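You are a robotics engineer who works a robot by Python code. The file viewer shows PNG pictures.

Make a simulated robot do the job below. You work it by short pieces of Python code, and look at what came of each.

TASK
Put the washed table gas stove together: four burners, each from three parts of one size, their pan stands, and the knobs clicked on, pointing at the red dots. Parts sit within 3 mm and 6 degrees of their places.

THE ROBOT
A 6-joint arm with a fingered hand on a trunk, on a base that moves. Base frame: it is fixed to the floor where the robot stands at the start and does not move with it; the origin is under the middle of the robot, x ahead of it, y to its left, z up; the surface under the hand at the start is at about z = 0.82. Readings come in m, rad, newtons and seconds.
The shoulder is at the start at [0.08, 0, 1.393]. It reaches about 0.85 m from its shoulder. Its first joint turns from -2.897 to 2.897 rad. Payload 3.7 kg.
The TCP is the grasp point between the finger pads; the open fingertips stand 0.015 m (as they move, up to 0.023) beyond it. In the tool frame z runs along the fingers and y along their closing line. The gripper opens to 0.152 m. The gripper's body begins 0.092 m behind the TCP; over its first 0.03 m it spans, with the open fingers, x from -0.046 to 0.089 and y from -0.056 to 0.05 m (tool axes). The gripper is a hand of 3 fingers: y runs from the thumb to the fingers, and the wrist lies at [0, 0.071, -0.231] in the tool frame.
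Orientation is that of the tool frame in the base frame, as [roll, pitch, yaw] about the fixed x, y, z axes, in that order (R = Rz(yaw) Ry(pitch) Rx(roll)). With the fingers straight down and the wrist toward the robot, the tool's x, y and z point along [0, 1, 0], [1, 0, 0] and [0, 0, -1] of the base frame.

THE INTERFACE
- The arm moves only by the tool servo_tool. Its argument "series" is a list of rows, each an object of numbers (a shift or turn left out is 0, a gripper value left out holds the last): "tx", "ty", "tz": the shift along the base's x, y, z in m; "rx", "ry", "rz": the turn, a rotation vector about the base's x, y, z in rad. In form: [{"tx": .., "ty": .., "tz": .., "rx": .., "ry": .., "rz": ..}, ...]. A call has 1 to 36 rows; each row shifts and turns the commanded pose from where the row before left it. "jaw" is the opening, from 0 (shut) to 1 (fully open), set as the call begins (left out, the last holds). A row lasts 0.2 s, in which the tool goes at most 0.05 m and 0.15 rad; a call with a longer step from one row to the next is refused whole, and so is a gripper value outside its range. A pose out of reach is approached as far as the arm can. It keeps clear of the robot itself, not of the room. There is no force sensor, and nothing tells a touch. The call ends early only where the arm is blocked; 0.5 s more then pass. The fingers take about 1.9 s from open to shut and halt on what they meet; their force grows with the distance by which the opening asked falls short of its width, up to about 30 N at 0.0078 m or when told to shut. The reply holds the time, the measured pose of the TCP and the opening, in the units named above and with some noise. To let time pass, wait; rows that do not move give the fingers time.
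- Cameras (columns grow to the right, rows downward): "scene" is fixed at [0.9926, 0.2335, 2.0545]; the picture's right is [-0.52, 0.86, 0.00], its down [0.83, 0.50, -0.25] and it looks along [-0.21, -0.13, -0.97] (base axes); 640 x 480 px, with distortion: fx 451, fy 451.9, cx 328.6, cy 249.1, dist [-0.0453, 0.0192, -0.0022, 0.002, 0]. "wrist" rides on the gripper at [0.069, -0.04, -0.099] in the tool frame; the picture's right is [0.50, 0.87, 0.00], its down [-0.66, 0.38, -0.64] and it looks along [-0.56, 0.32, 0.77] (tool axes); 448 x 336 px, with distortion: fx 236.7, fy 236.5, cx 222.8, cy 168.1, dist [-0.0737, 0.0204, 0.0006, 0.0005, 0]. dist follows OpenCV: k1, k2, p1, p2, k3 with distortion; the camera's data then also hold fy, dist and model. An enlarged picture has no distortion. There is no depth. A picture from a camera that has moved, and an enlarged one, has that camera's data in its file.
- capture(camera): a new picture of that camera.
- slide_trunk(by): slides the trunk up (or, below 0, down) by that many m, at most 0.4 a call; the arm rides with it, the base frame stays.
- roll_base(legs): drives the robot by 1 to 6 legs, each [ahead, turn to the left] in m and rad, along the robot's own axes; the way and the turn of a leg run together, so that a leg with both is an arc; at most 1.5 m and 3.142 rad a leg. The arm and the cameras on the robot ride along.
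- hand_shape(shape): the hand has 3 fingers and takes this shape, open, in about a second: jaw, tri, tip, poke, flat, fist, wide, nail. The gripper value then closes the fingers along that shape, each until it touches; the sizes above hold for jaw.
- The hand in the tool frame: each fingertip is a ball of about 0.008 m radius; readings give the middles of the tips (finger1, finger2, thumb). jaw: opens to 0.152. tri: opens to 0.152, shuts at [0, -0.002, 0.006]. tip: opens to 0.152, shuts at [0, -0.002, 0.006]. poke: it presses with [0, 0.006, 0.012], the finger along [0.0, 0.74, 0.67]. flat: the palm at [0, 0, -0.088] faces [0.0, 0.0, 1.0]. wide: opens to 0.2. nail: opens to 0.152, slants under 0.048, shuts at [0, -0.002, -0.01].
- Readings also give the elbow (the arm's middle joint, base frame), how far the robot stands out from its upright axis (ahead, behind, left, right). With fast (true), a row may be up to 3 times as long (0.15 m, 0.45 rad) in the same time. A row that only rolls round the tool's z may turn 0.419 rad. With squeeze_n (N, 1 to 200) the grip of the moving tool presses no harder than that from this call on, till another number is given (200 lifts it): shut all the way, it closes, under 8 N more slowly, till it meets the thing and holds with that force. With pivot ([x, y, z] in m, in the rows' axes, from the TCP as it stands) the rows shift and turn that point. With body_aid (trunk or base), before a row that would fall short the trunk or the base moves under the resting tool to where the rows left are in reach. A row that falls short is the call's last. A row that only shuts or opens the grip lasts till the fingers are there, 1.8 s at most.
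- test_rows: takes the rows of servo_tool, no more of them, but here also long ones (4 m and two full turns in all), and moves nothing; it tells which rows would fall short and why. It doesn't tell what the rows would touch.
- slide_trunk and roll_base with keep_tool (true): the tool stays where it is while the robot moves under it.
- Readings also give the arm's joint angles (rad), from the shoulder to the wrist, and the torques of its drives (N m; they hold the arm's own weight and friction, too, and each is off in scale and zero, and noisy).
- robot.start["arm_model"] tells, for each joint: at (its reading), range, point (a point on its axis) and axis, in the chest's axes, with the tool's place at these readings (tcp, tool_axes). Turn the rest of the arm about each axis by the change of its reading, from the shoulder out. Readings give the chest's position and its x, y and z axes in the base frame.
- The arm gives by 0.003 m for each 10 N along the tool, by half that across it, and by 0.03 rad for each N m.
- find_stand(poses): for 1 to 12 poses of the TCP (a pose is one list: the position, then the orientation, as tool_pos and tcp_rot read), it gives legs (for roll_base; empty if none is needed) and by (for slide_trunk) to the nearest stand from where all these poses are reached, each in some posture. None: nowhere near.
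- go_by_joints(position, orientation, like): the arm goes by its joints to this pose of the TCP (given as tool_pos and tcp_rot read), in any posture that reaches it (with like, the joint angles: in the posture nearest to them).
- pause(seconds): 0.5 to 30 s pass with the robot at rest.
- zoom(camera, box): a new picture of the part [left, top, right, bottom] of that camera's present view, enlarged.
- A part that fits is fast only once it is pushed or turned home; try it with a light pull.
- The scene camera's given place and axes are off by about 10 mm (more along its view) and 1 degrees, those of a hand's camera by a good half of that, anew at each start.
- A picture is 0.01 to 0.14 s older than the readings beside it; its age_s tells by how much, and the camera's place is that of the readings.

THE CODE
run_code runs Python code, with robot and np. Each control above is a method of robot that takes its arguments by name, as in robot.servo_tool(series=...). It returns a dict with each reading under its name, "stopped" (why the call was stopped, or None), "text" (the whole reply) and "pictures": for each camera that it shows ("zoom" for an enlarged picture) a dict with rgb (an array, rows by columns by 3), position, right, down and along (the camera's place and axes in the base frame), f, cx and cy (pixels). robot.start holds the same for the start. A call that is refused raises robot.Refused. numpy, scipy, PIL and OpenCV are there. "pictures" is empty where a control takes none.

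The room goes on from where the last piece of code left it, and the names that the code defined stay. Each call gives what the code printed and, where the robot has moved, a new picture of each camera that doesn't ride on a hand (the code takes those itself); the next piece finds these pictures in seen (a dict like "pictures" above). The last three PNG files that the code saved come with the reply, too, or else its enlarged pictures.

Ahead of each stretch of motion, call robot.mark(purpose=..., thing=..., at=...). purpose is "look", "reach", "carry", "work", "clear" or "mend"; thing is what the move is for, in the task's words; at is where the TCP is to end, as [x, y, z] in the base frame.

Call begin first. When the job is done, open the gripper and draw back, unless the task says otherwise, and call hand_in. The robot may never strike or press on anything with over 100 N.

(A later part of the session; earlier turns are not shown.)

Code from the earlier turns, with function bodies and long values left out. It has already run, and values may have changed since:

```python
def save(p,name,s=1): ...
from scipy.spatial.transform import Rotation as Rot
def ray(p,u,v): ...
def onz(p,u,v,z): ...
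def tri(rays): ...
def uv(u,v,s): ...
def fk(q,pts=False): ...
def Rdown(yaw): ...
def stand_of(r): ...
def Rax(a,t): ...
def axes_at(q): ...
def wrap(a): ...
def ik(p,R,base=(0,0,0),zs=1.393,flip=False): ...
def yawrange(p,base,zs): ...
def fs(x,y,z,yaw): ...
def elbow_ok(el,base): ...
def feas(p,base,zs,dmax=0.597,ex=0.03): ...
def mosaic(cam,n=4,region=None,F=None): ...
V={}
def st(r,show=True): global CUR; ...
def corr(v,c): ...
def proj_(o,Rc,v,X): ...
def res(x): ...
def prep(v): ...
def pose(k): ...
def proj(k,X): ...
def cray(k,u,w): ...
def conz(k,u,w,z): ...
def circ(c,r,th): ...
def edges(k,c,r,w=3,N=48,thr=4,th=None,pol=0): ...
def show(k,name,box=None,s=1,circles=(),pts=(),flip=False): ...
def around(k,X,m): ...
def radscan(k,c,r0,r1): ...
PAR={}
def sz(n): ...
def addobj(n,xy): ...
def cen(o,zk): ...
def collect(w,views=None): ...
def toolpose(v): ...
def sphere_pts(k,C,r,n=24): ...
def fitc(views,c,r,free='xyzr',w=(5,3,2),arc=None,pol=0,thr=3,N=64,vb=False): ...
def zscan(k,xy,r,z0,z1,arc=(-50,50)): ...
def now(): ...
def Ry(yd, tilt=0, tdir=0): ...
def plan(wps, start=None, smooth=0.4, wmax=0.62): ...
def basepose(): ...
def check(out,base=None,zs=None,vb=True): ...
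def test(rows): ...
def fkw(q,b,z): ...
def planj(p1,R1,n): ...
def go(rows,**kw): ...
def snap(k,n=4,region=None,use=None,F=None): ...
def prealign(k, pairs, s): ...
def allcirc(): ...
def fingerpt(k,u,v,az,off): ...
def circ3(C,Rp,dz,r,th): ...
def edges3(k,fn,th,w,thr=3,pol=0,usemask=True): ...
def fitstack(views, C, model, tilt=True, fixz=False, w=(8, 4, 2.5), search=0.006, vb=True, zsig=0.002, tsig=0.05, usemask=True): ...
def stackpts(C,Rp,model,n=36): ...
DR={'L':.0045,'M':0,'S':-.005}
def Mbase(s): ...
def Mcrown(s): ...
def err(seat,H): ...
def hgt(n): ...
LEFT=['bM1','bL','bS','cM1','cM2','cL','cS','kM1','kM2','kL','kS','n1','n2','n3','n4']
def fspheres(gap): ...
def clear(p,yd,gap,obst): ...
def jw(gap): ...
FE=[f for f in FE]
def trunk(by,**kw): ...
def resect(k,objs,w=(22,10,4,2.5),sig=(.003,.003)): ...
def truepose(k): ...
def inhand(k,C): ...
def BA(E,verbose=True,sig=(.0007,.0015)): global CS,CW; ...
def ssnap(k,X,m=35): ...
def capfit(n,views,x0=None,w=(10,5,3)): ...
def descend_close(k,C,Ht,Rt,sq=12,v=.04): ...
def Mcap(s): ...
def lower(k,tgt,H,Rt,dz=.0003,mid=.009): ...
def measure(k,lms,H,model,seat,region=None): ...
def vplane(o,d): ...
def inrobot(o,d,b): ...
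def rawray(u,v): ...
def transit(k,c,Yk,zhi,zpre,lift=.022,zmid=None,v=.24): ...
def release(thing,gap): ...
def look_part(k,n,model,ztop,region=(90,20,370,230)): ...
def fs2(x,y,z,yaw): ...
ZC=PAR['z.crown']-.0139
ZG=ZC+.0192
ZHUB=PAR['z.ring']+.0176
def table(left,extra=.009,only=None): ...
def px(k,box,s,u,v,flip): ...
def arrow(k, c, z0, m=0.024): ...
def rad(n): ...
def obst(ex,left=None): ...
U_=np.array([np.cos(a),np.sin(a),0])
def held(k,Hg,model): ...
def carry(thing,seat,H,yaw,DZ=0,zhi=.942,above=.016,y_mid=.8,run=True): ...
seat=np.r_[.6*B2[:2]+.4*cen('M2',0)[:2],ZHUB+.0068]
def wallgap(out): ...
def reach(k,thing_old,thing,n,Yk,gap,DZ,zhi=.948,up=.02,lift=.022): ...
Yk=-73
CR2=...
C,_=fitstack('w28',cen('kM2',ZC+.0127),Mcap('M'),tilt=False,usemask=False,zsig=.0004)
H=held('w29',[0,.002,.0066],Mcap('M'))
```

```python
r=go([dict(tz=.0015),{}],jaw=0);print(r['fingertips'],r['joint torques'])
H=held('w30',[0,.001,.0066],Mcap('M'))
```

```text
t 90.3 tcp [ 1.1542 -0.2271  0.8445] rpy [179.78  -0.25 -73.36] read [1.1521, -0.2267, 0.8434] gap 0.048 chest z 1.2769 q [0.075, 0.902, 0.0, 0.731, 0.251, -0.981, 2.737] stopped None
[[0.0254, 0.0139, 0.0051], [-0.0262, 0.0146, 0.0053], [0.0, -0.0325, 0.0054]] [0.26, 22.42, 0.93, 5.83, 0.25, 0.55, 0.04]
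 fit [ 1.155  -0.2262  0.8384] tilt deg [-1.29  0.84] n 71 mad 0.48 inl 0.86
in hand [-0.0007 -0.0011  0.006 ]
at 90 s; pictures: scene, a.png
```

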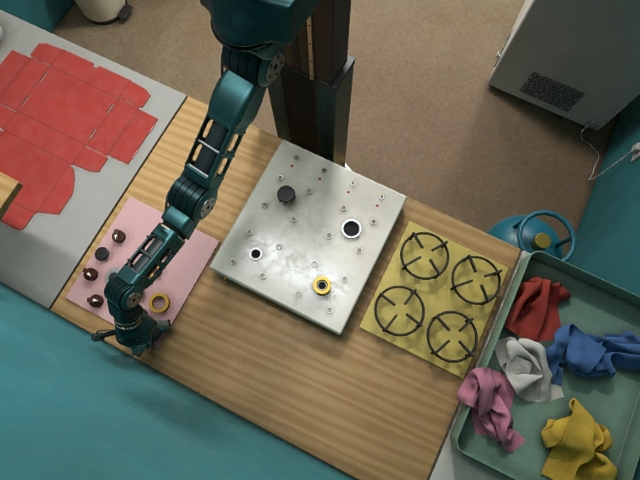

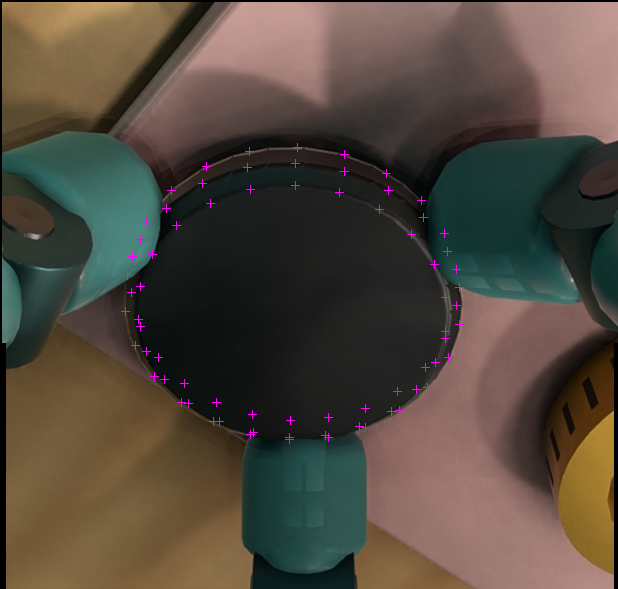

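```python
def descend_close(k,C,Ht,Rt,sq=12,v=.04):
    p,R=truepose(k);tp=C-Rt@np.array(Ht)
    wps=[(tp,Rt,v)] if p[2]-tp[2]<.012 else [(np.r_[tp[:2],p[2]-.35*(p[2]-tp[2])],Rt,v),(tp,None,v)]
    rows,out=plan(wps,start=(p,R),smooth=.25);check(out)
    r=go(rows);print(r['joint torques'])
    r=go([{},{},{}],jaw=0,squeeze_n=sq);print(r['fingertips'],r['joint torques']);return r
LEFT.remove('kM2')
seat=np.r_[.65*CR2[:2]+.35*cen('M2',0)[:2],ZHUB+.0068+.0068]
if carry('medium burner cap',seat,H,-12,DZ=.073):
    C,H=measure('w31',{'M2a','M2c','M2d'},H,Mcap('M'),seat)
```

```text
t 91.7 trunk -> tcp [ 1.1543 -0.228   0.918 ] rpy [179.78  -0.13 -73.3 ] chest z 1.3487 stopped None
rows 15 unreach [] min margin 0.26 dmax 0.590 elbow zmin 1.039 elbow ahead min 0.189 max dq 0.20 q end [-0.7365  0.3393  0.      1.8829  0.3682 -1.6114  2.6804]
TEST every row is in reach
fingertips at the last pose, as now bent (base frame): [[0.839, 0.09, 0.932], [0.789, 0.1, 0.933], [0.824, 0.14, 0.932]]
t 95.2 tcp [0.8178 0.1104 0.9385] rpy [-179.79    0.03  -11.72] read [0.8166, 0.1096, 0.9382] gap 0.0472 chest z 1.3487 q [-0.74, 0.333, 0.0, 1.885, 0.368, -1.604, 2.679] stopped None
 resect w31 world shift mm [ 0.41 -0.77  0.65] rot mrad [-0.79  0.44 -0.37] n 129 mad 0.21
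 fit [0.8177 0.111  0.933 ] tilt deg [0.38 0.35] n 81 mad 0.72 inl 0.84
 in hand [-0.0008 -0.0013  0.0062] part-seat [-0.36  1.89 16.26]
at 95 s; pictures: scene, a.png
```

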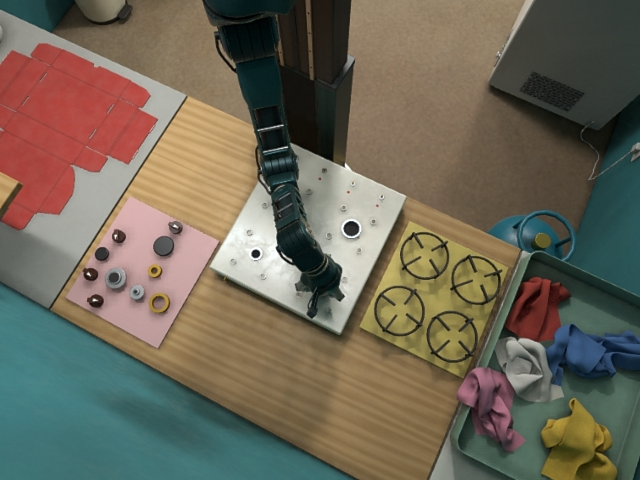

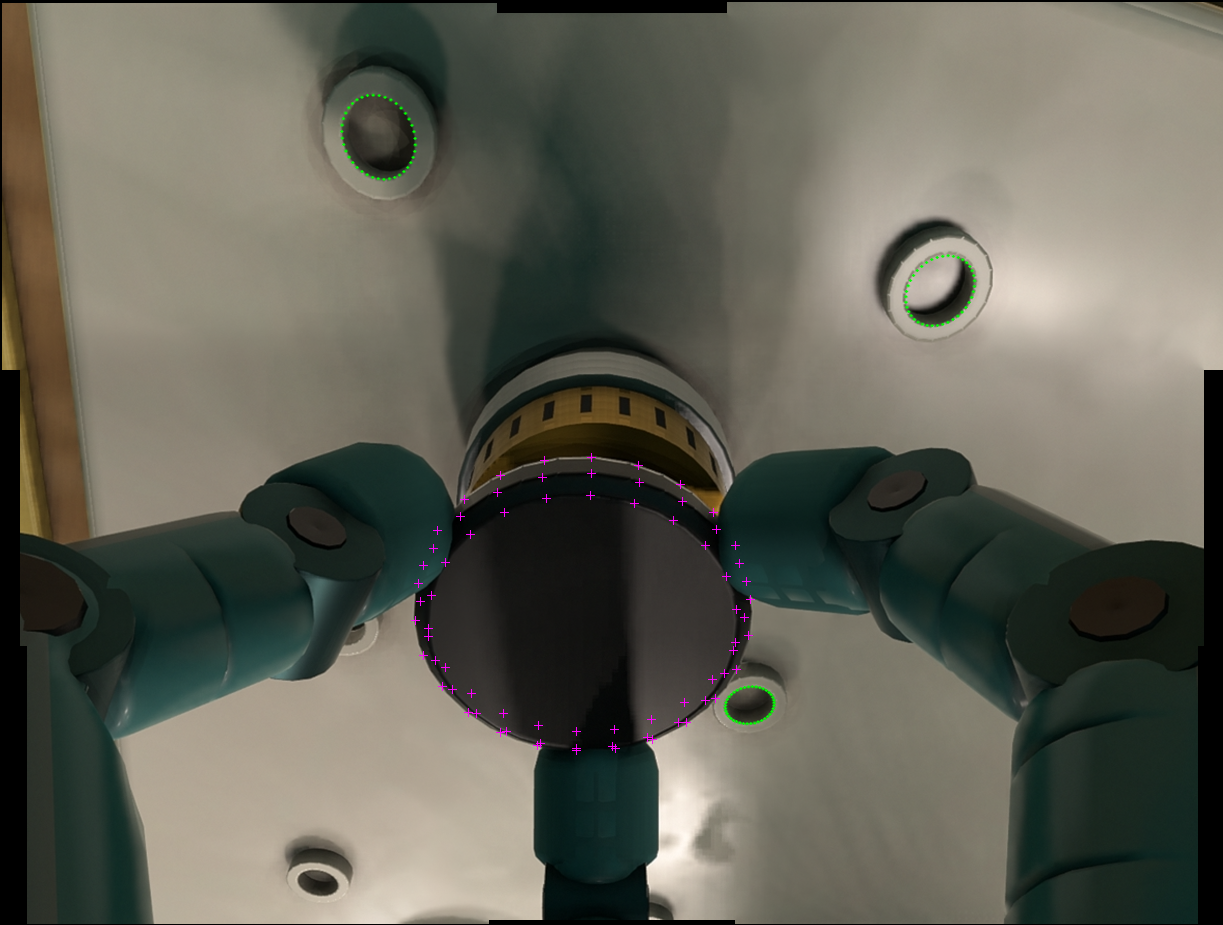

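```python
r=lower('w31',seat,H,Ry(-12))
C,H=measure('w32',{'M2a','M2c','M2d'},H,Mcap('M'),seat)
table([n for n in LEFT],only=['bL','bS']);table([n for n in LEFT if n!='bL'],only=['bS','cL','cS']);table([n for n in LEFT if n not in('bL','cL')],only=['bS','kL'])
b,z=basepose()
for zs in (1.33,1.35,1.37): print(zs,{n:(feas(cen(n,.9),b,zs,.6),feas(cen(n,.942),b,zs,.6)) for n in('L','S')},{n:feas(cen(n,ZG),b,zs,.601) for n in LEFT if n[0]!='n'})
```

```text
t 96.5 tcp [0.8189 0.1078 0.9245] rpy [-179.99    0.24  -12.18] read [0.8173, 0.1069, 0.9227] gap 0.0473 chest z 1.3487 q [-0.735, 0.312, 0.0, 1.852, 0.37, -1.559, 2.662] stopped None
[0.47, 12.35, 0.86, 5.39, 0.34, 0.57, 0.0]
 resect w32 world shift mm [-0.19 -0.23 -0.48] rot mrad [ 0.59 -0.22  2.31] n 138 mad 0.26
 fit [0.8181 0.1087 0.9176] tilt deg [0.16 0.94] n 82 mad 0.58 inl 0.83
 in hand [-0.0009 -0.0011  0.0064] part-seat [ 0.09 -0.41  0.8 ]
     -105 -100  -95  -90  -85  -80  -75  -70  -65  -60  -55  -50  -45  -40  -35  -30  -25  -20  -15  -10   -5    0    5   10
  bL    2    5    3    2    3    5    8   12   13   10    8    4    0   -3   -4   -4   -2    1    2    0   -1   -1   -1    1
  bS   -2   -2   -1    1    3    1    0   -1   -2   -2   -2   -1    0    1    3    6    5    2    0   -1   -2   -3   -3   -3
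     -105 -100  -95  -90  -85  -80  -75  -70  -65  -60  -55  -50  -45  -40  -35  -30  -25  -20  -15  -10   -5    0    5   10
  bS   -2   -2   -1    1    3    6    8   11   15   15   12   10    9    8    7    7    5    2    0   -1   -2   -3   -3   -3
  cL   15   15   16   12    8    4    1   -2   -4   -6   -6   -6   -5   -4   -1    2    5    9   13   17   20   18   16   15
  cS    5    4    3    3    4    5    7   10   12   15   13   11    8    6    4    2    1    0    0    0    1    1    3    5
     -105 -100  -95  -90  -85  -80  -75  -70  -65  -60  -55  -50  -45  -40  -35  -30  -25  -20  -15  -10   -5    0    5   10
  bS   28   32   35   34   31   27   24   21   18   15   12   10    9    8    7    7    8    9   11   13   16   19   22   25
  kL   14   11    8    5    3    1    0    1    2    3    2   -2   -5   -6   -7   -8   -8   -7   -6   -6   -3    1    6   10
1.33 {'L': ((-5, 45), (0, 30)), 'S': ((-50, -5), (-50, -20))} {'bL': (-95, -60), 'bS': (-90, -35), 'cL': (-80, -15), 'cS': (-90, 20), 'kL': (-95, -15), 'kS': (-105, -65)}
1.35 {'L': ((-5, 50), (-5, 40)), 'S': ((-55, 5), (-50, -10))} {'bL': (-100, -70), 'bS': (-90, -45), 'cL': (-85, -25), 'cS': (-90, 20), 'kL': (-95, -5), 'kS': (-105, -75)}
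1.37 {'L': ((-5, 55), (-5, 45)), 'S': ((-55, 10), (-50, -5))} {'bL': (-100, -85), 'bS': (-90, -55), 'cL': (-85, -30), 'cS': (-90, 10), 'kL': (-95, 0), 'kS': (-105, -90)}
at 97 s; pictures: scene, a.png
```

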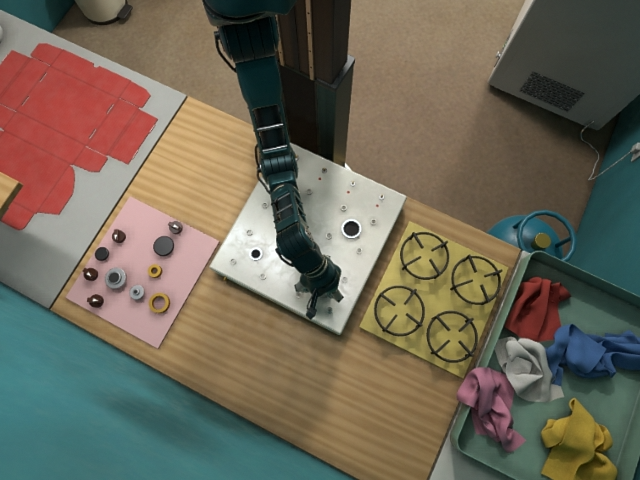

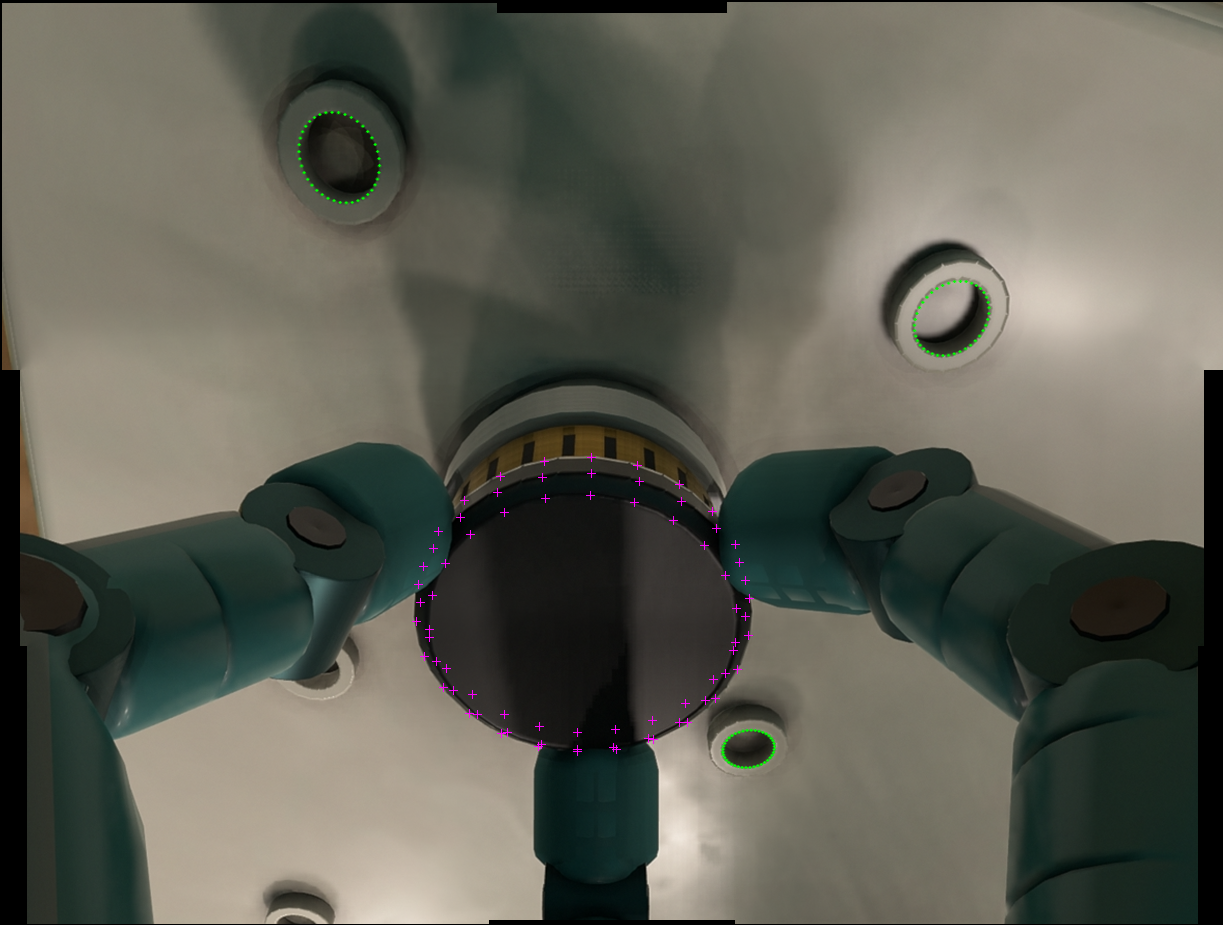

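```python
BUILT={'M1':.917,'M2':.917}
def occluders(k,extra=()):
    p,R=truepose(k);gap=V[k]['rd']['finger_gap'];S=fspheres(gap);O=list(extra)
    S=np.vstack([S,(S[1:]+S[:-1])/2])
    for az in np.radians([30,150,270]):
        for r_,z_,q_ in S: O.append((p+R@np.array([r_*np.cos(az),r_*np.sin(az),z_]),q_+.0005))
    O.append((p+R@np.array([0,0,-.125]),.05))
    for n,zt in BUILT.items():
        for zz in np.arange(.89,zt-.005,.008):
            for a_ in np.arange(0,6.28,.785): O.append((cen(n,zz)+(.017+DR[sz(n)])*np.array([np.cos(a_),np.sin(a_),0]),.01))
    return O
def visible(k,X,O):
    o,_=pose(k);d=X-o;L_=np.linalg.norm(d,axis=1);d=d/L_[:,None];ok=np.ones(len(X),bool)
    for c_,r_ in O:
        t=d@(c_-o);ok&=~((t>0)&(t<L_)&(np.linalg.norm(np.cross(d,c_-o),axis=1)<r_))
    return ok
def disc_occ(C,r_,h_):
    return [(C+np.array([rr*np.cos(a_),rr*np.sin(a_),-dz]),.007) for rr in np.linspace(0,r_-.005,4) for a_ in np.arange(0,6.28,.35) for dz in np.arange(.005,h_,.006)]
def autolm(k,extra=(),cands=None,frac=.7):
    O=occluders(k,extra);o,Rc=pose(k);Hh,Ww=V[k]['rgb'].shape[:2];L_=set()
    for n,zk,rk,_ in FE:
        if n[0] in 'bck' or n in BUILT or (cands and n not in cands): continue
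        X=circ(cen(n,zk),PAR[rk],np.linspace(0,6.28,20,endpoint=False))
        if ((X-o)@Rc)[:,2].min()<.03 or np.linalg.norm(X[0]-o)>.33: continue
        q=proj(k,X);ok=(q[:,0]>12)&(q[:,0]<Ww-12)&(q[:,1]>12)&(q[:,1]<Hh-12)&visible(k,X,O)
        if ok.mean()>=frac: L_.add(n)
    return L_
def measure(k,H,model,seat,region=None,rp=.03):
    snap(k,region=region or (70,0,380,250),use=set());p,R=truepose(k)
    lms=autolm(k,disc_occ(p+R@H,rp,.02));print(' landmarks',sorted(lms))
    resect(k,lms,w=(16,7,4,2.5),sig=(.001,.002))
    p,R=truepose(k);C,Rp=fitstack(k,p+R@H,model,usemask=False);H=inhand(k,C);print(' in hand',H,'part-seat',((C-seat)*1000).round(2))
    show(k,'a.png',s=.9,circles=[(cen(o,zk),PAR[rk]) for o,zk,rk,_ in FE if o in lms],pts=stackpts(C,Rp,model,24));return C,H
Yk=-71
if reach('w32','medium burner cap','large burner base','bL',Yk,.067,0,up=.024):
    C=look_part('w33','bL',Mbase('L'),PAR['z.hub'])
    ssnap('s6',cen('M2',.9));K2,_=fitstack('s6',seat,Mcap('M')[1:],tilt=False,fixz=True,w=(4,2.5),search=.002,usemask=False);print('cap - ring',(K2-cen('M2',ZHUB))*1000)
```

```text
rows 18 unreach [] min margin 0.30 dmax 0.586 elbow zmin 1.030 elbow ahead min 0.184 max dq 0.19 q end [ 0.4223  0.7987  0.      0.768   0.5078 -1.064   2.284 ]
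rows 1 unreach [] min margin 0.57 dmax 0.597 elbow zmin 1.144 elbow ahead min 0.331 max dq 0.00 q end [ 0.4223  0.8305  0.      0.6099  0.5479 -0.9549  2.2089]
TEST every row is in reach
fingertips at the last pose, as now bent (base frame): [[1.084, -0.429, 0.861], [1.067, -0.381, 0.862], [1.12, -0.391, 0.861]]
wall gap 0.08134628744720152
t 97.9 tcp [0.8189 0.1078 0.9247] rpy [-179.99    0.24  -12.18] read [0.8173, 0.107, 0.9228] gap 0.0674 chest z 1.3487 q [-0.735, 0.312, 0.0, 1.852, 0.37, -1.559, 2.662] stopped None
t 101.8 tcp [ 1.0909 -0.3993  0.8679] rpy [179.65   0.02 -70.87] read [1.0889, -0.4013, 0.8654] gap 0.0673 chest z 1.3487 q [0.422, 0.798, 0.0, 0.759, 0.506, -1.059, 2.278] stopped None
 fit [ 1.0905 -0.3992  0.8512] tilt deg [-0.  0.] n 141 mad 0.30 inl 0.96
in hand [-0.0003  0.0003  0.0167]
 fit [0.8184 0.1091 0.9168] tilt deg [ 0. -0.] n 51 mad 0.27 inl 0.75
cap - ring [ 0.0969  0.4925 13.6   ]
at 102 s; pictures: scene, a.png
```

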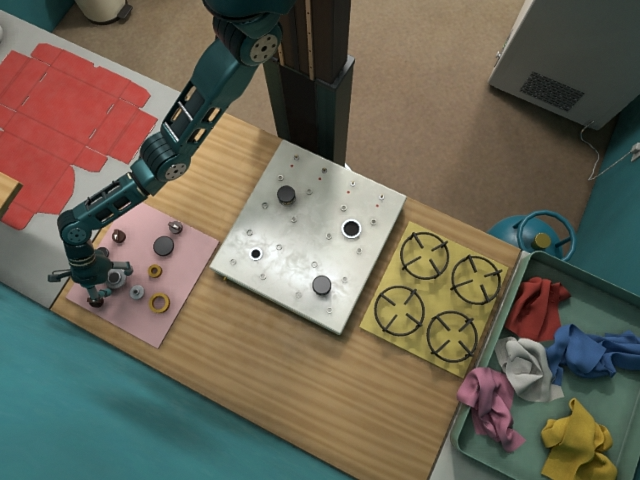

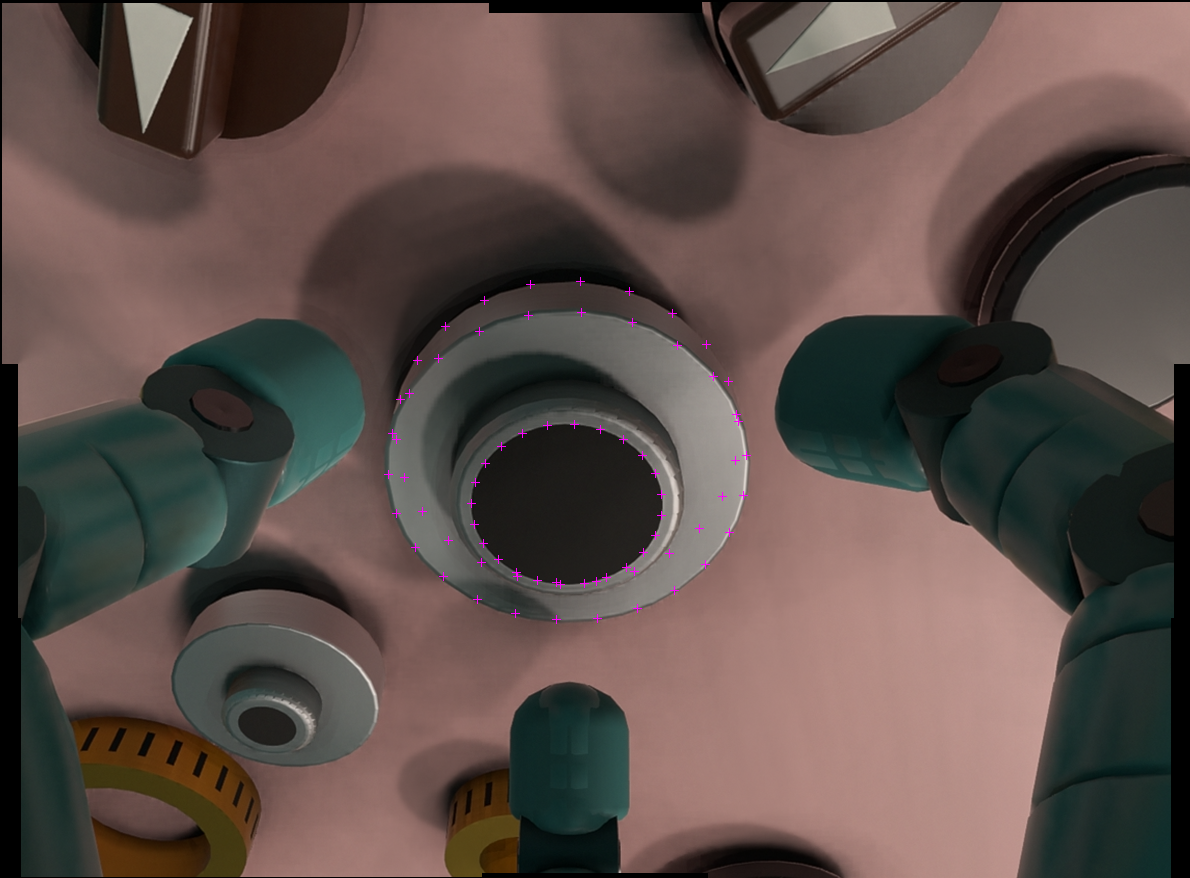

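```python
r=descend_close('w33',C,[0,.0005,-.0045],Ry(Yk))
H=held('w34',[0,.001,-.0045],Mbase('L'))
if abs(r['finger_gap']-.055)<.005 and abs(H[2]+.0045)<.002:
    LEFT.remove('bL');seat=cen('L',ZHUB)
    if carry('large burner base',seat,H,3,zhi=.945):
        C,H=measure('w35',H,Mbase('L'),seat)
```

```text
rows 4 unreach [] min margin 0.60 dmax 0.596 elbow zmin 1.137 elbow ahead min 0.327 max dq 0.05 q end [ 0.4177  0.8236  0.      0.6304  0.5408 -0.9642  2.2223]
t 103.0 tcp [ 1.0904 -0.401   0.8456] rpy [-179.71    0.13  -71.44] read [1.0888, -0.4, 0.8453] gap 0.0673 chest z 1.3487 q [0.422, 0.817, 0.0, 0.637, 0.545, -0.962, 2.222] stopped None
[0.34, 19.85, 0.74, 5.93, 0.49, 0.42, 0.06]
t 104.3 tcp [ 1.0903 -0.4009  0.8454] rpy [-179.73    0.12  -71.44] read [1.0887, -0.3999, 0.8451] gap 0.0536 chest z 1.3487 q [0.422, 0.815, 0.0, 0.639, 0.545, -0.962, 2.222] stopped None
[[0.0308, 0.0183, 0.0063], [-0.0294, 0.0173, 0.0058], [-0.0001, -0.0339, 0.0059]] [0.55, 19.98, 0.68, 5.57, 0.47, 0.35, 0.07]
 fit [ 1.0888 -0.4017  0.8498] tilt deg [ 0.24 -0.01] n 142 mad 0.29 inl 0.94
in hand [ 0.0003  0.0017 -0.0044]
rows 21 unreach [] min margin 0.14 dmax 0.596 elbow zmin 1.007 elbow ahead min 0.099 max dq 0.22 q end [-1.1257  0.0303  0.      2.2177  0.2933 -1.6033  2.7838]
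TEST every row is in reach
fingertips at the last pose, as now bent (base frame): [[0.67, 0.081, 0.909], [0.609, 0.077, 0.909], [0.636, 0.131, 0.909]]
t 109.0 tcp [0.6388 0.0963 0.9169] rpy [179.83  -0.46   2.98] read [0.6369, 0.0978, 0.9142] gap 0.0538 chest z 1.3487 q [-1.138, 0.028, 0.0, 2.22, 0.281, -1.6, 2.787] stopped None
 landmarks ['Lc', 'd2', 'd4']
 resect w35 world shift mm [-0.57  0.73 -0.3 ] rot mrad [0.57 0.26 0.44] n 149 mad 0.10
 fit [0.6386 0.0962 0.9209] tilt deg [-0.35 -0.09] n 142 mad 0.20 inl 0.89
 in hand [ 0.0004  0.0009 -0.0043] part-seat [-0.27  1.45 17.72]
at 109 s; pictures: scene, a.png
```

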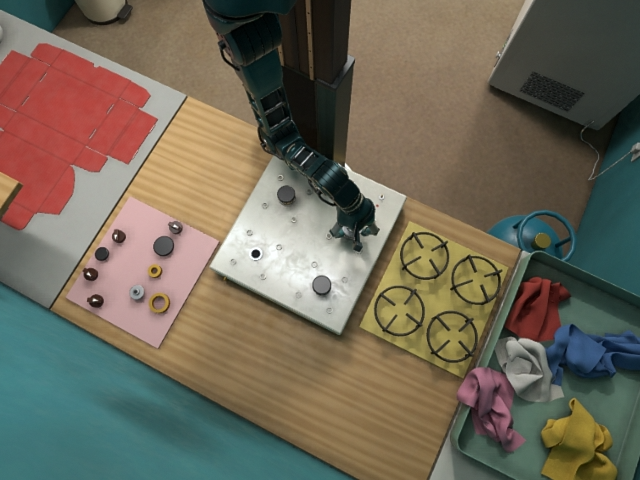

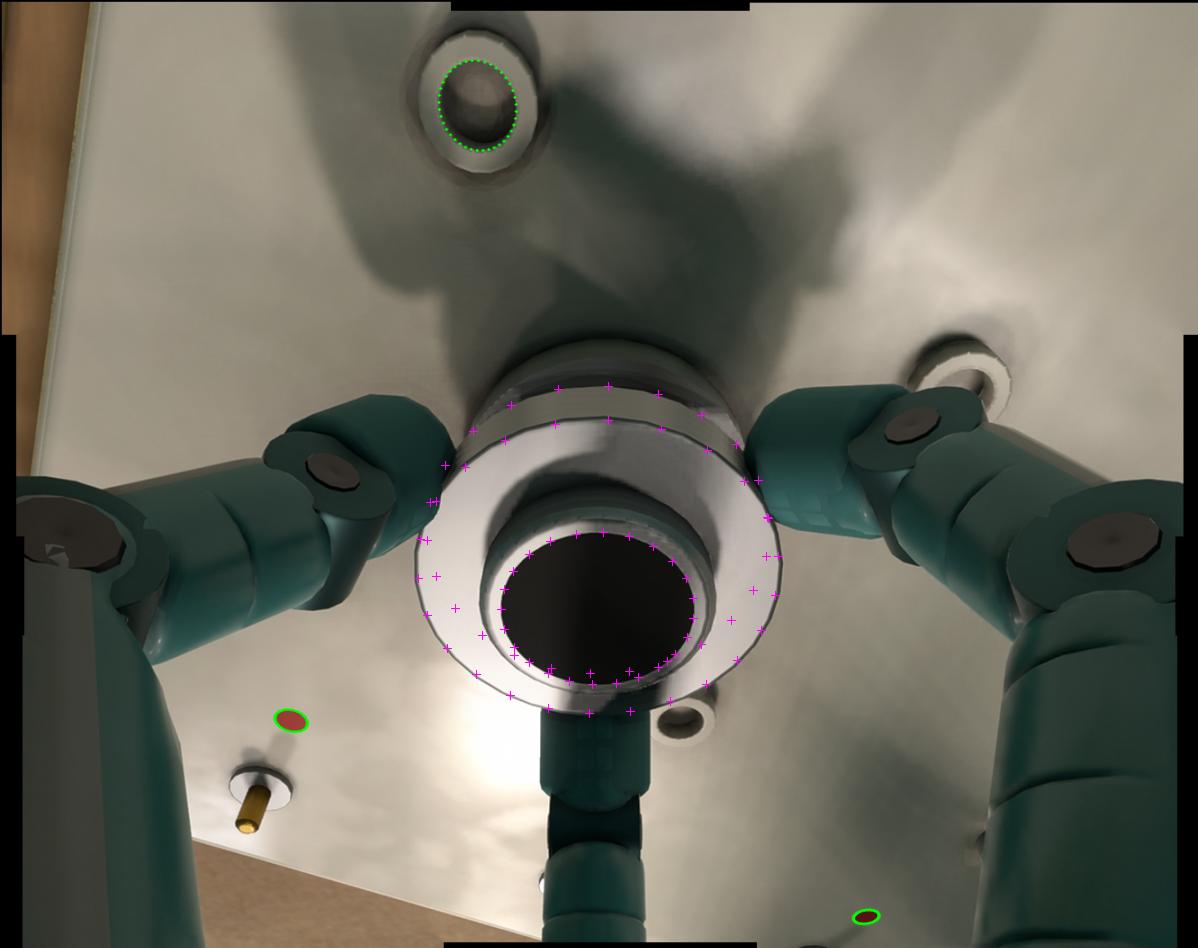

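```python
r=lower('w35',seat,H,Ry(3),dz=0)
C,H=measure('w36',H,Mbase('L'),seat)
```

```text
t 110.5 tcp [0.6389 0.0954 0.899 ] rpy [-179.92    0.31    2.96] read [0.6372, 0.0954, 0.8983] gap 0.0541 chest z 1.3487 q [-1.119, -0.002, 0.0, 2.178, 0.302, -1.534, 2.761] stopped None
[0.3, 6.43, 0.82, 5.4, 0.06, 0.59, 0.02]
 landmarks ['La', 'Lc', 'd4']
 resect w36 world shift mm [ 0.51 -0.05  0.12] rot mrad [0.48 0.33 0.85] n 145 mad 0.15
 fit [0.6398 0.0945 0.9035] tilt deg [-0.15  0.63] n 141 mad 0.19 inl 0.93
 in hand [ 0.0003  0.0008 -0.0043] part-seat [ 0.97 -0.26  0.31]
at 110 s; pictures: scene, a.png
```

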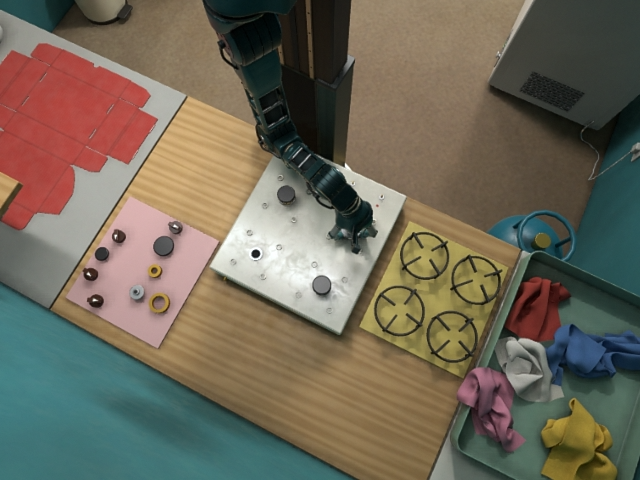

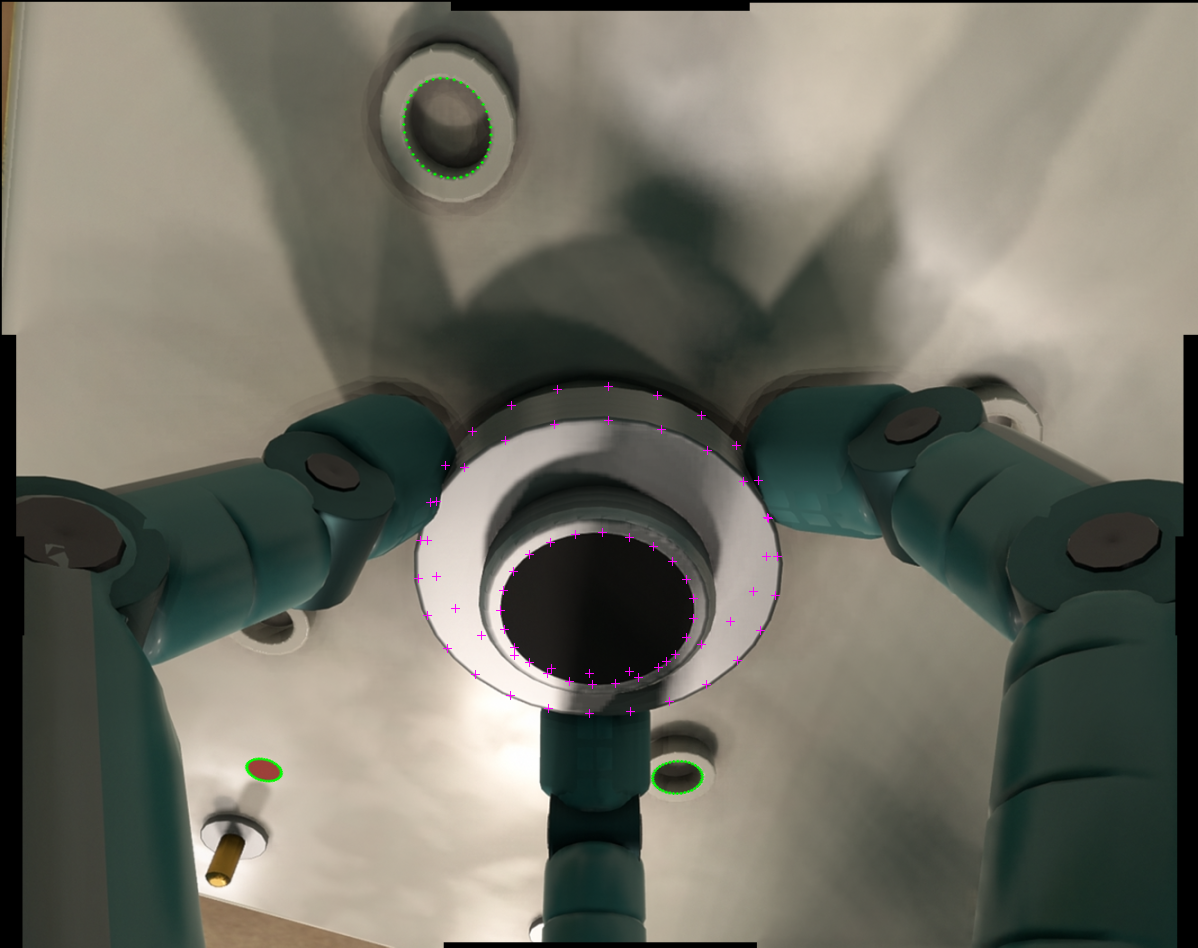

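```python
def descend_close(k,C,Ht,Rt,sq=12,v=.04,gap=None):
    p,R=truepose(k);tp=C-Rt@np.array(Ht)
    wps=[(tp,Rt,v)] if p[2]-tp[2]<.012 else [(np.r_[tp[:2],p[2]-.35*(p[2]-tp[2])],Rt,v*(.6 if gap else 1)),(tp,None,v)]
    rows,out=plan(wps,start=(p,R),smooth=.25);check(out)
    r=go(rows,**({'jaw':jw(gap)} if gap else {}));print(r['joint torques'])
    r=go([{},{},{}],jaw=0,squeeze_n=sq);print(r['fingertips'],r['joint torques']);return r
def placed(k,bn,z,model):
    ssnap(k,cen(bn,.9));C,_=fitstack(k,cen(bn,z),model,tilt=False,fixz=True,w=(4,2.5),search=.0025,usemask=False);print('placed - axis',((C-cen(bn,z))*1000).round(2));return C
Yk=-63;BUILT['L']=.903
if reach('w36','large burner base','small burner base','bS',Yk,.066,0,up=.026):
    C=look_part('w37','bS',Mbase('S'),PAR['z.hub'])
    BL=placed('s7','L',ZHUB,Mbase('L')[:2])
```

```text
rows 19 unreach [] min margin 0.19 dmax 0.569 elbow zmin 1.008 elbow ahead min 0.096 max dq 0.19 q end [ 0.2987  0.71    0.      0.9518  0.4928 -1.1551  2.3193]
rows 1 unreach [] min margin 0.74 dmax 0.581 elbow zmin 1.116 elbow ahead min 0.321 max dq 0.00 q end [ 0.2987  0.7221  0.      0.8291  0.5197 -1.0584  2.2594]
TEST every row is in reach
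fingertips at the last pose, as now bent (base frame): [[1.088, -0.361, 0.864], [1.061, -0.306, 0.865], [1.12, -0.309, 0.864]]
wall gap 0.0676365511500614
t 111.6 tcp [0.6389 0.0956 0.8987] rpy [-179.92    0.3     2.95] read [0.6372, 0.0956, 0.898] gap 0.0672 chest z 1.3487 q [-1.121, -0.002, 0.0, 2.176, 0.3, -1.532, 2.761] stopped None
t 115.8 tcp [ 1.0905 -0.3264  0.8708] rpy [-179.96   -0.17  -62.79] read [1.0891, -0.3255, 0.8687] gap 0.0673 chest z 1.3487 q [0.3, 0.705, 0.0, 0.951, 0.494, -1.152, 2.311] stopped None
 fit [ 1.0897 -0.3256  0.8516] tilt deg [-0.  0.] n 140 mad 0.28 inl 0.98
in hand [-0.0012  0.0004  0.0192]
 fit [0.6397 0.0948 0.9032] tilt deg [-0.  0.] n 128 mad 0.06 inl 1.00
placed - axis [ 0.86 -0.03 -0.  ]
at 116 s; pictures: scene, a.png
```

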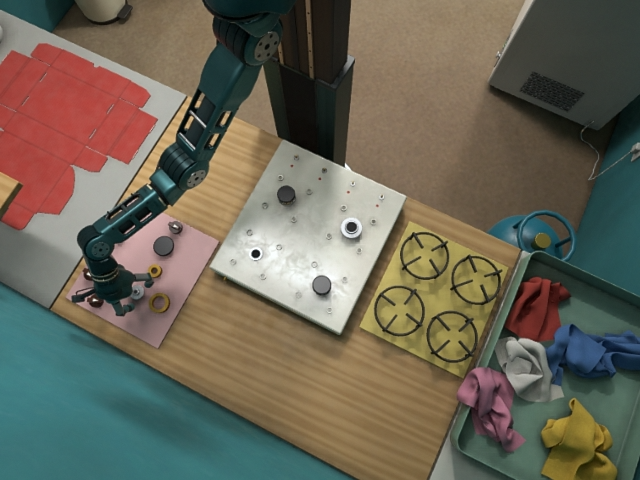

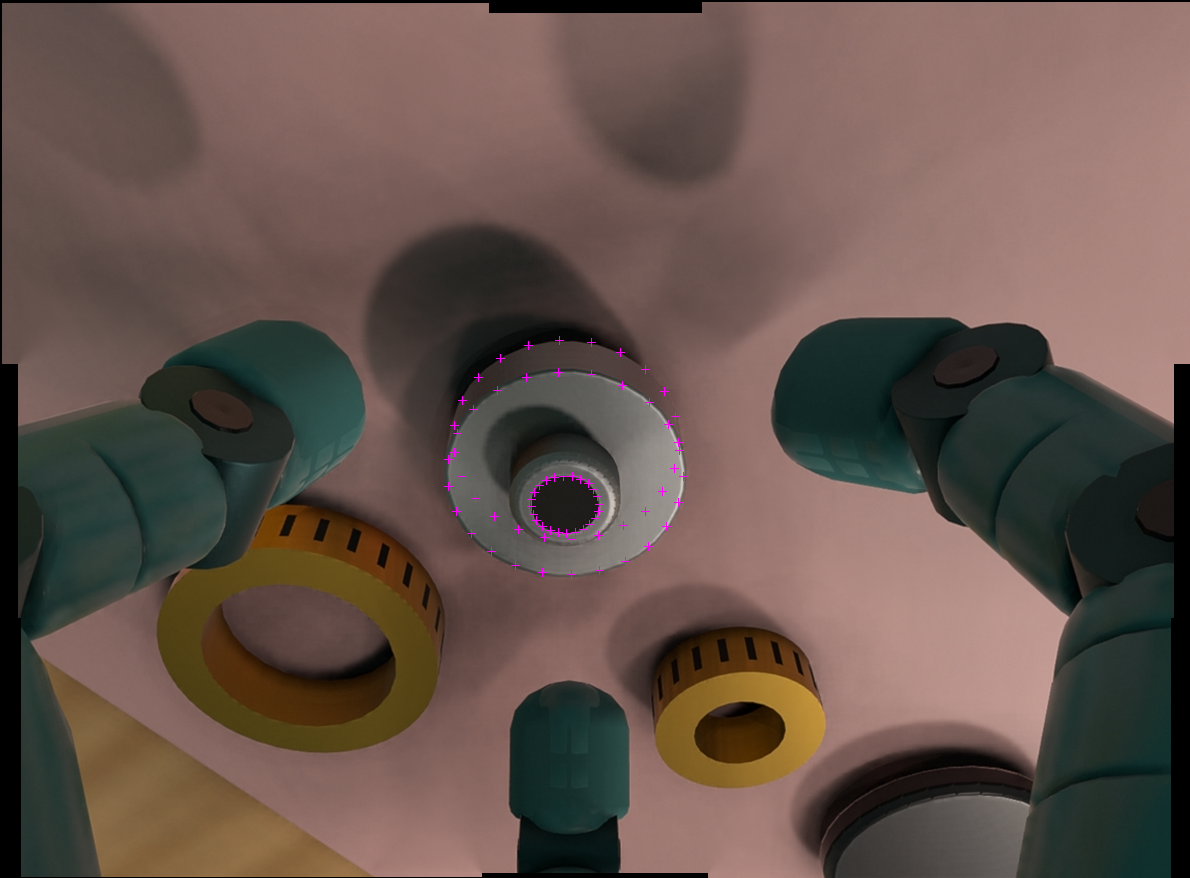

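```python
r=descend_close('w37',C,[0,.0005,-.0045],Ry(Yk),gap=.050)
H=held('w38',[0,.001,-.0045],Mbase('S'))
if abs(r['finger_gap']-.036)<.005 and abs(H[2]+.0045)<.002:
    LEFT.remove('bS');seat=cen('S',ZHUB)
    if carry('small burner base',seat,H,-20,zhi=.932):
        C,H=measure('w39',H,Mbase('S'),seat,rp=.021)
```

```text
rows 5 unreach [] min margin 0.69 dmax 0.580 elbow zmin 1.112 elbow ahead min 0.317 max dq 0.04 q end [ 0.2983  0.717   0.      0.8469  0.5161 -1.0693  2.2668]
t 117.3 tcp [ 1.0893 -0.3234  0.8477] rpy [179.98  -0.04 -62.8 ] read [1.089, -0.3237, 0.8448] gap 0.0509 chest z 1.3487 q [0.297, 0.71, 0.0, 0.852, 0.517, -1.066, 2.262] stopped None
[0.42, 18.34, 0.86, 6.1, 0.55, 0.41, 0.01]
t 118.8 tcp [ 1.089  -0.3236  0.8473] rpy [179.97  -0.06 -62.79] read [1.0888, -0.324, 0.8445] gap 0.0374 chest z 1.3487 q [0.297, 0.709, 0.0, 0.852, 0.517, -1.066, 2.262] stopped None
[[0.0221, 0.013, 0.0053], [-0.0221, 0.0132, 0.0051], [-0.0003, -0.0239, 0.0047]] [0.38, 19.13, 0.99, 5.96, 0.57, 0.38, 0.05]
 fit [ 1.0879 -0.3244  0.8528] tilt deg [-0.34  0.38] n 139 mad 0.27 inl 0.92
in hand [ 0.0002  0.0014 -0.0054]
rows 14 unreach [] min margin 0.17 dmax 0.578 elbow zmin 1.010 elbow ahead min 0.136 max dq 0.19 q end [-0.2047  0.0649  0.      2.1708  0.5779 -1.7652  2.4094]
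TEST every row is in reach
fingertips at the last pose, as now bent (base frame): [[0.851, -0.109, 0.907], [0.809, -0.094, 0.907], [0.843, -0.067, 0.907]]
t 121.9 tcp [ 0.8355 -0.0898  0.9134] rpy [179.94   0.29 -20.08] read [0.8349, -0.0888, 0.9115] gap 0.0374 chest z 1.3487 q [-0.201, 0.063, 0.0, 2.161, 0.579, -1.758, 2.403] stopped None
 landmarks ['M1c', 'M1d', 'Sa', 'Sb', 'Sc', 'Sd']
 resect w39 world shift mm [ 0.64  0.08 -0.55] rot mrad [ 0.3   0.19 -0.68] n 271 mad 0.17
 fit [ 0.8357 -0.0908  0.9182] tilt deg [-0.58  0.82] n 135 mad 0.26 inl 0.89
 in hand [ 0.0001  0.0013 -0.0053] part-seat [ 1.96 -0.01 15.02]
at 122 s; pictures: scene, a.png
```

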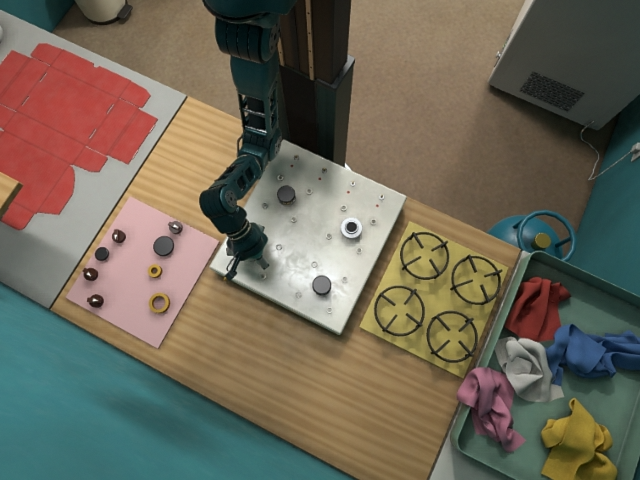

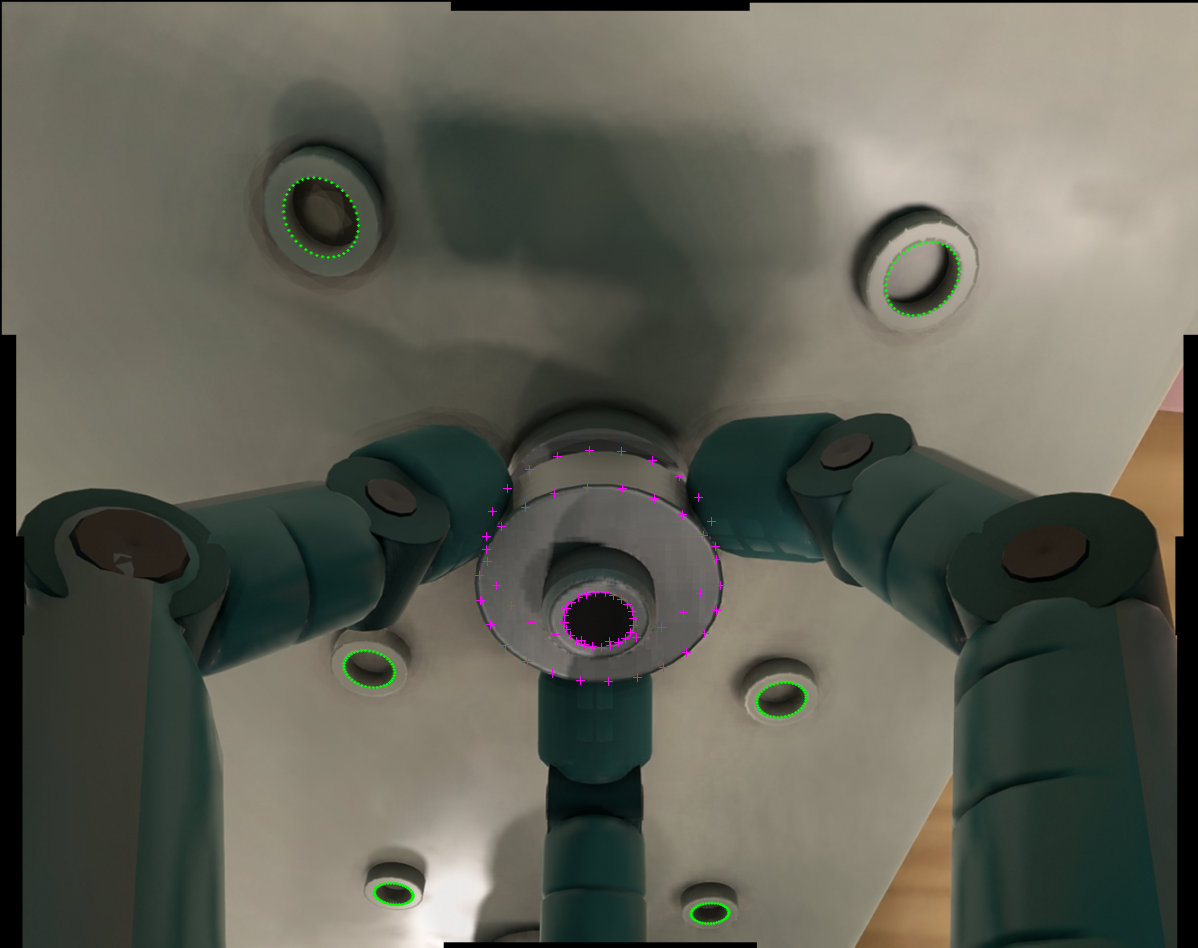

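```python
def lower(k,tgt,H,Rt,dz=.0002,mid=.009,g=.8):
    p,R=truepose(k);tp=tgt-Rt@H;tp[:2]=p[:2]+g*(tp[:2]-p[:2])
    rows,out=plan([(tp+[0,0,mid],Rt,.035),(tp+[0,0,dz],None,.025)],start=(p,R),smooth=.2);r=go(rows);print(r['joint torques']);return r
r=lower('w39',seat,H,Ry(-20),dz=0)
C,H=measure('w40',H,Mbase('S'),seat,rp=.021)
```

```text
t 123.0 tcp [ 0.8358 -0.091   0.8967] rpy [179.97  -0.29 -20.09] read [0.8333, -0.0896, 0.8973] gap 0.0374 chest z 1.3487 q [-0.206, 0.03, 0.0, 2.136, 0.567, -1.702, 2.368] stopped None
[0.19, 6.56, 0.88, 5.31, 0.55, 0.49, 0.0]
 landmarks ['Sa', 'Sb', 'Sc', 'Sd']
 resect w40 world shift mm [-1.13  0.91  1.26] rot mrad [ 0.67  0.62 -1.16] n 164 mad 0.20
 fit [ 0.8341 -0.091   0.9033] tilt deg [-0.99  0.45] n 137 mad 0.32 inl 0.93
 in hand [-0.      0.0012 -0.0054] part-seat [ 0.36 -0.2   0.16]
at 123 s; pictures: scene, a.png
```

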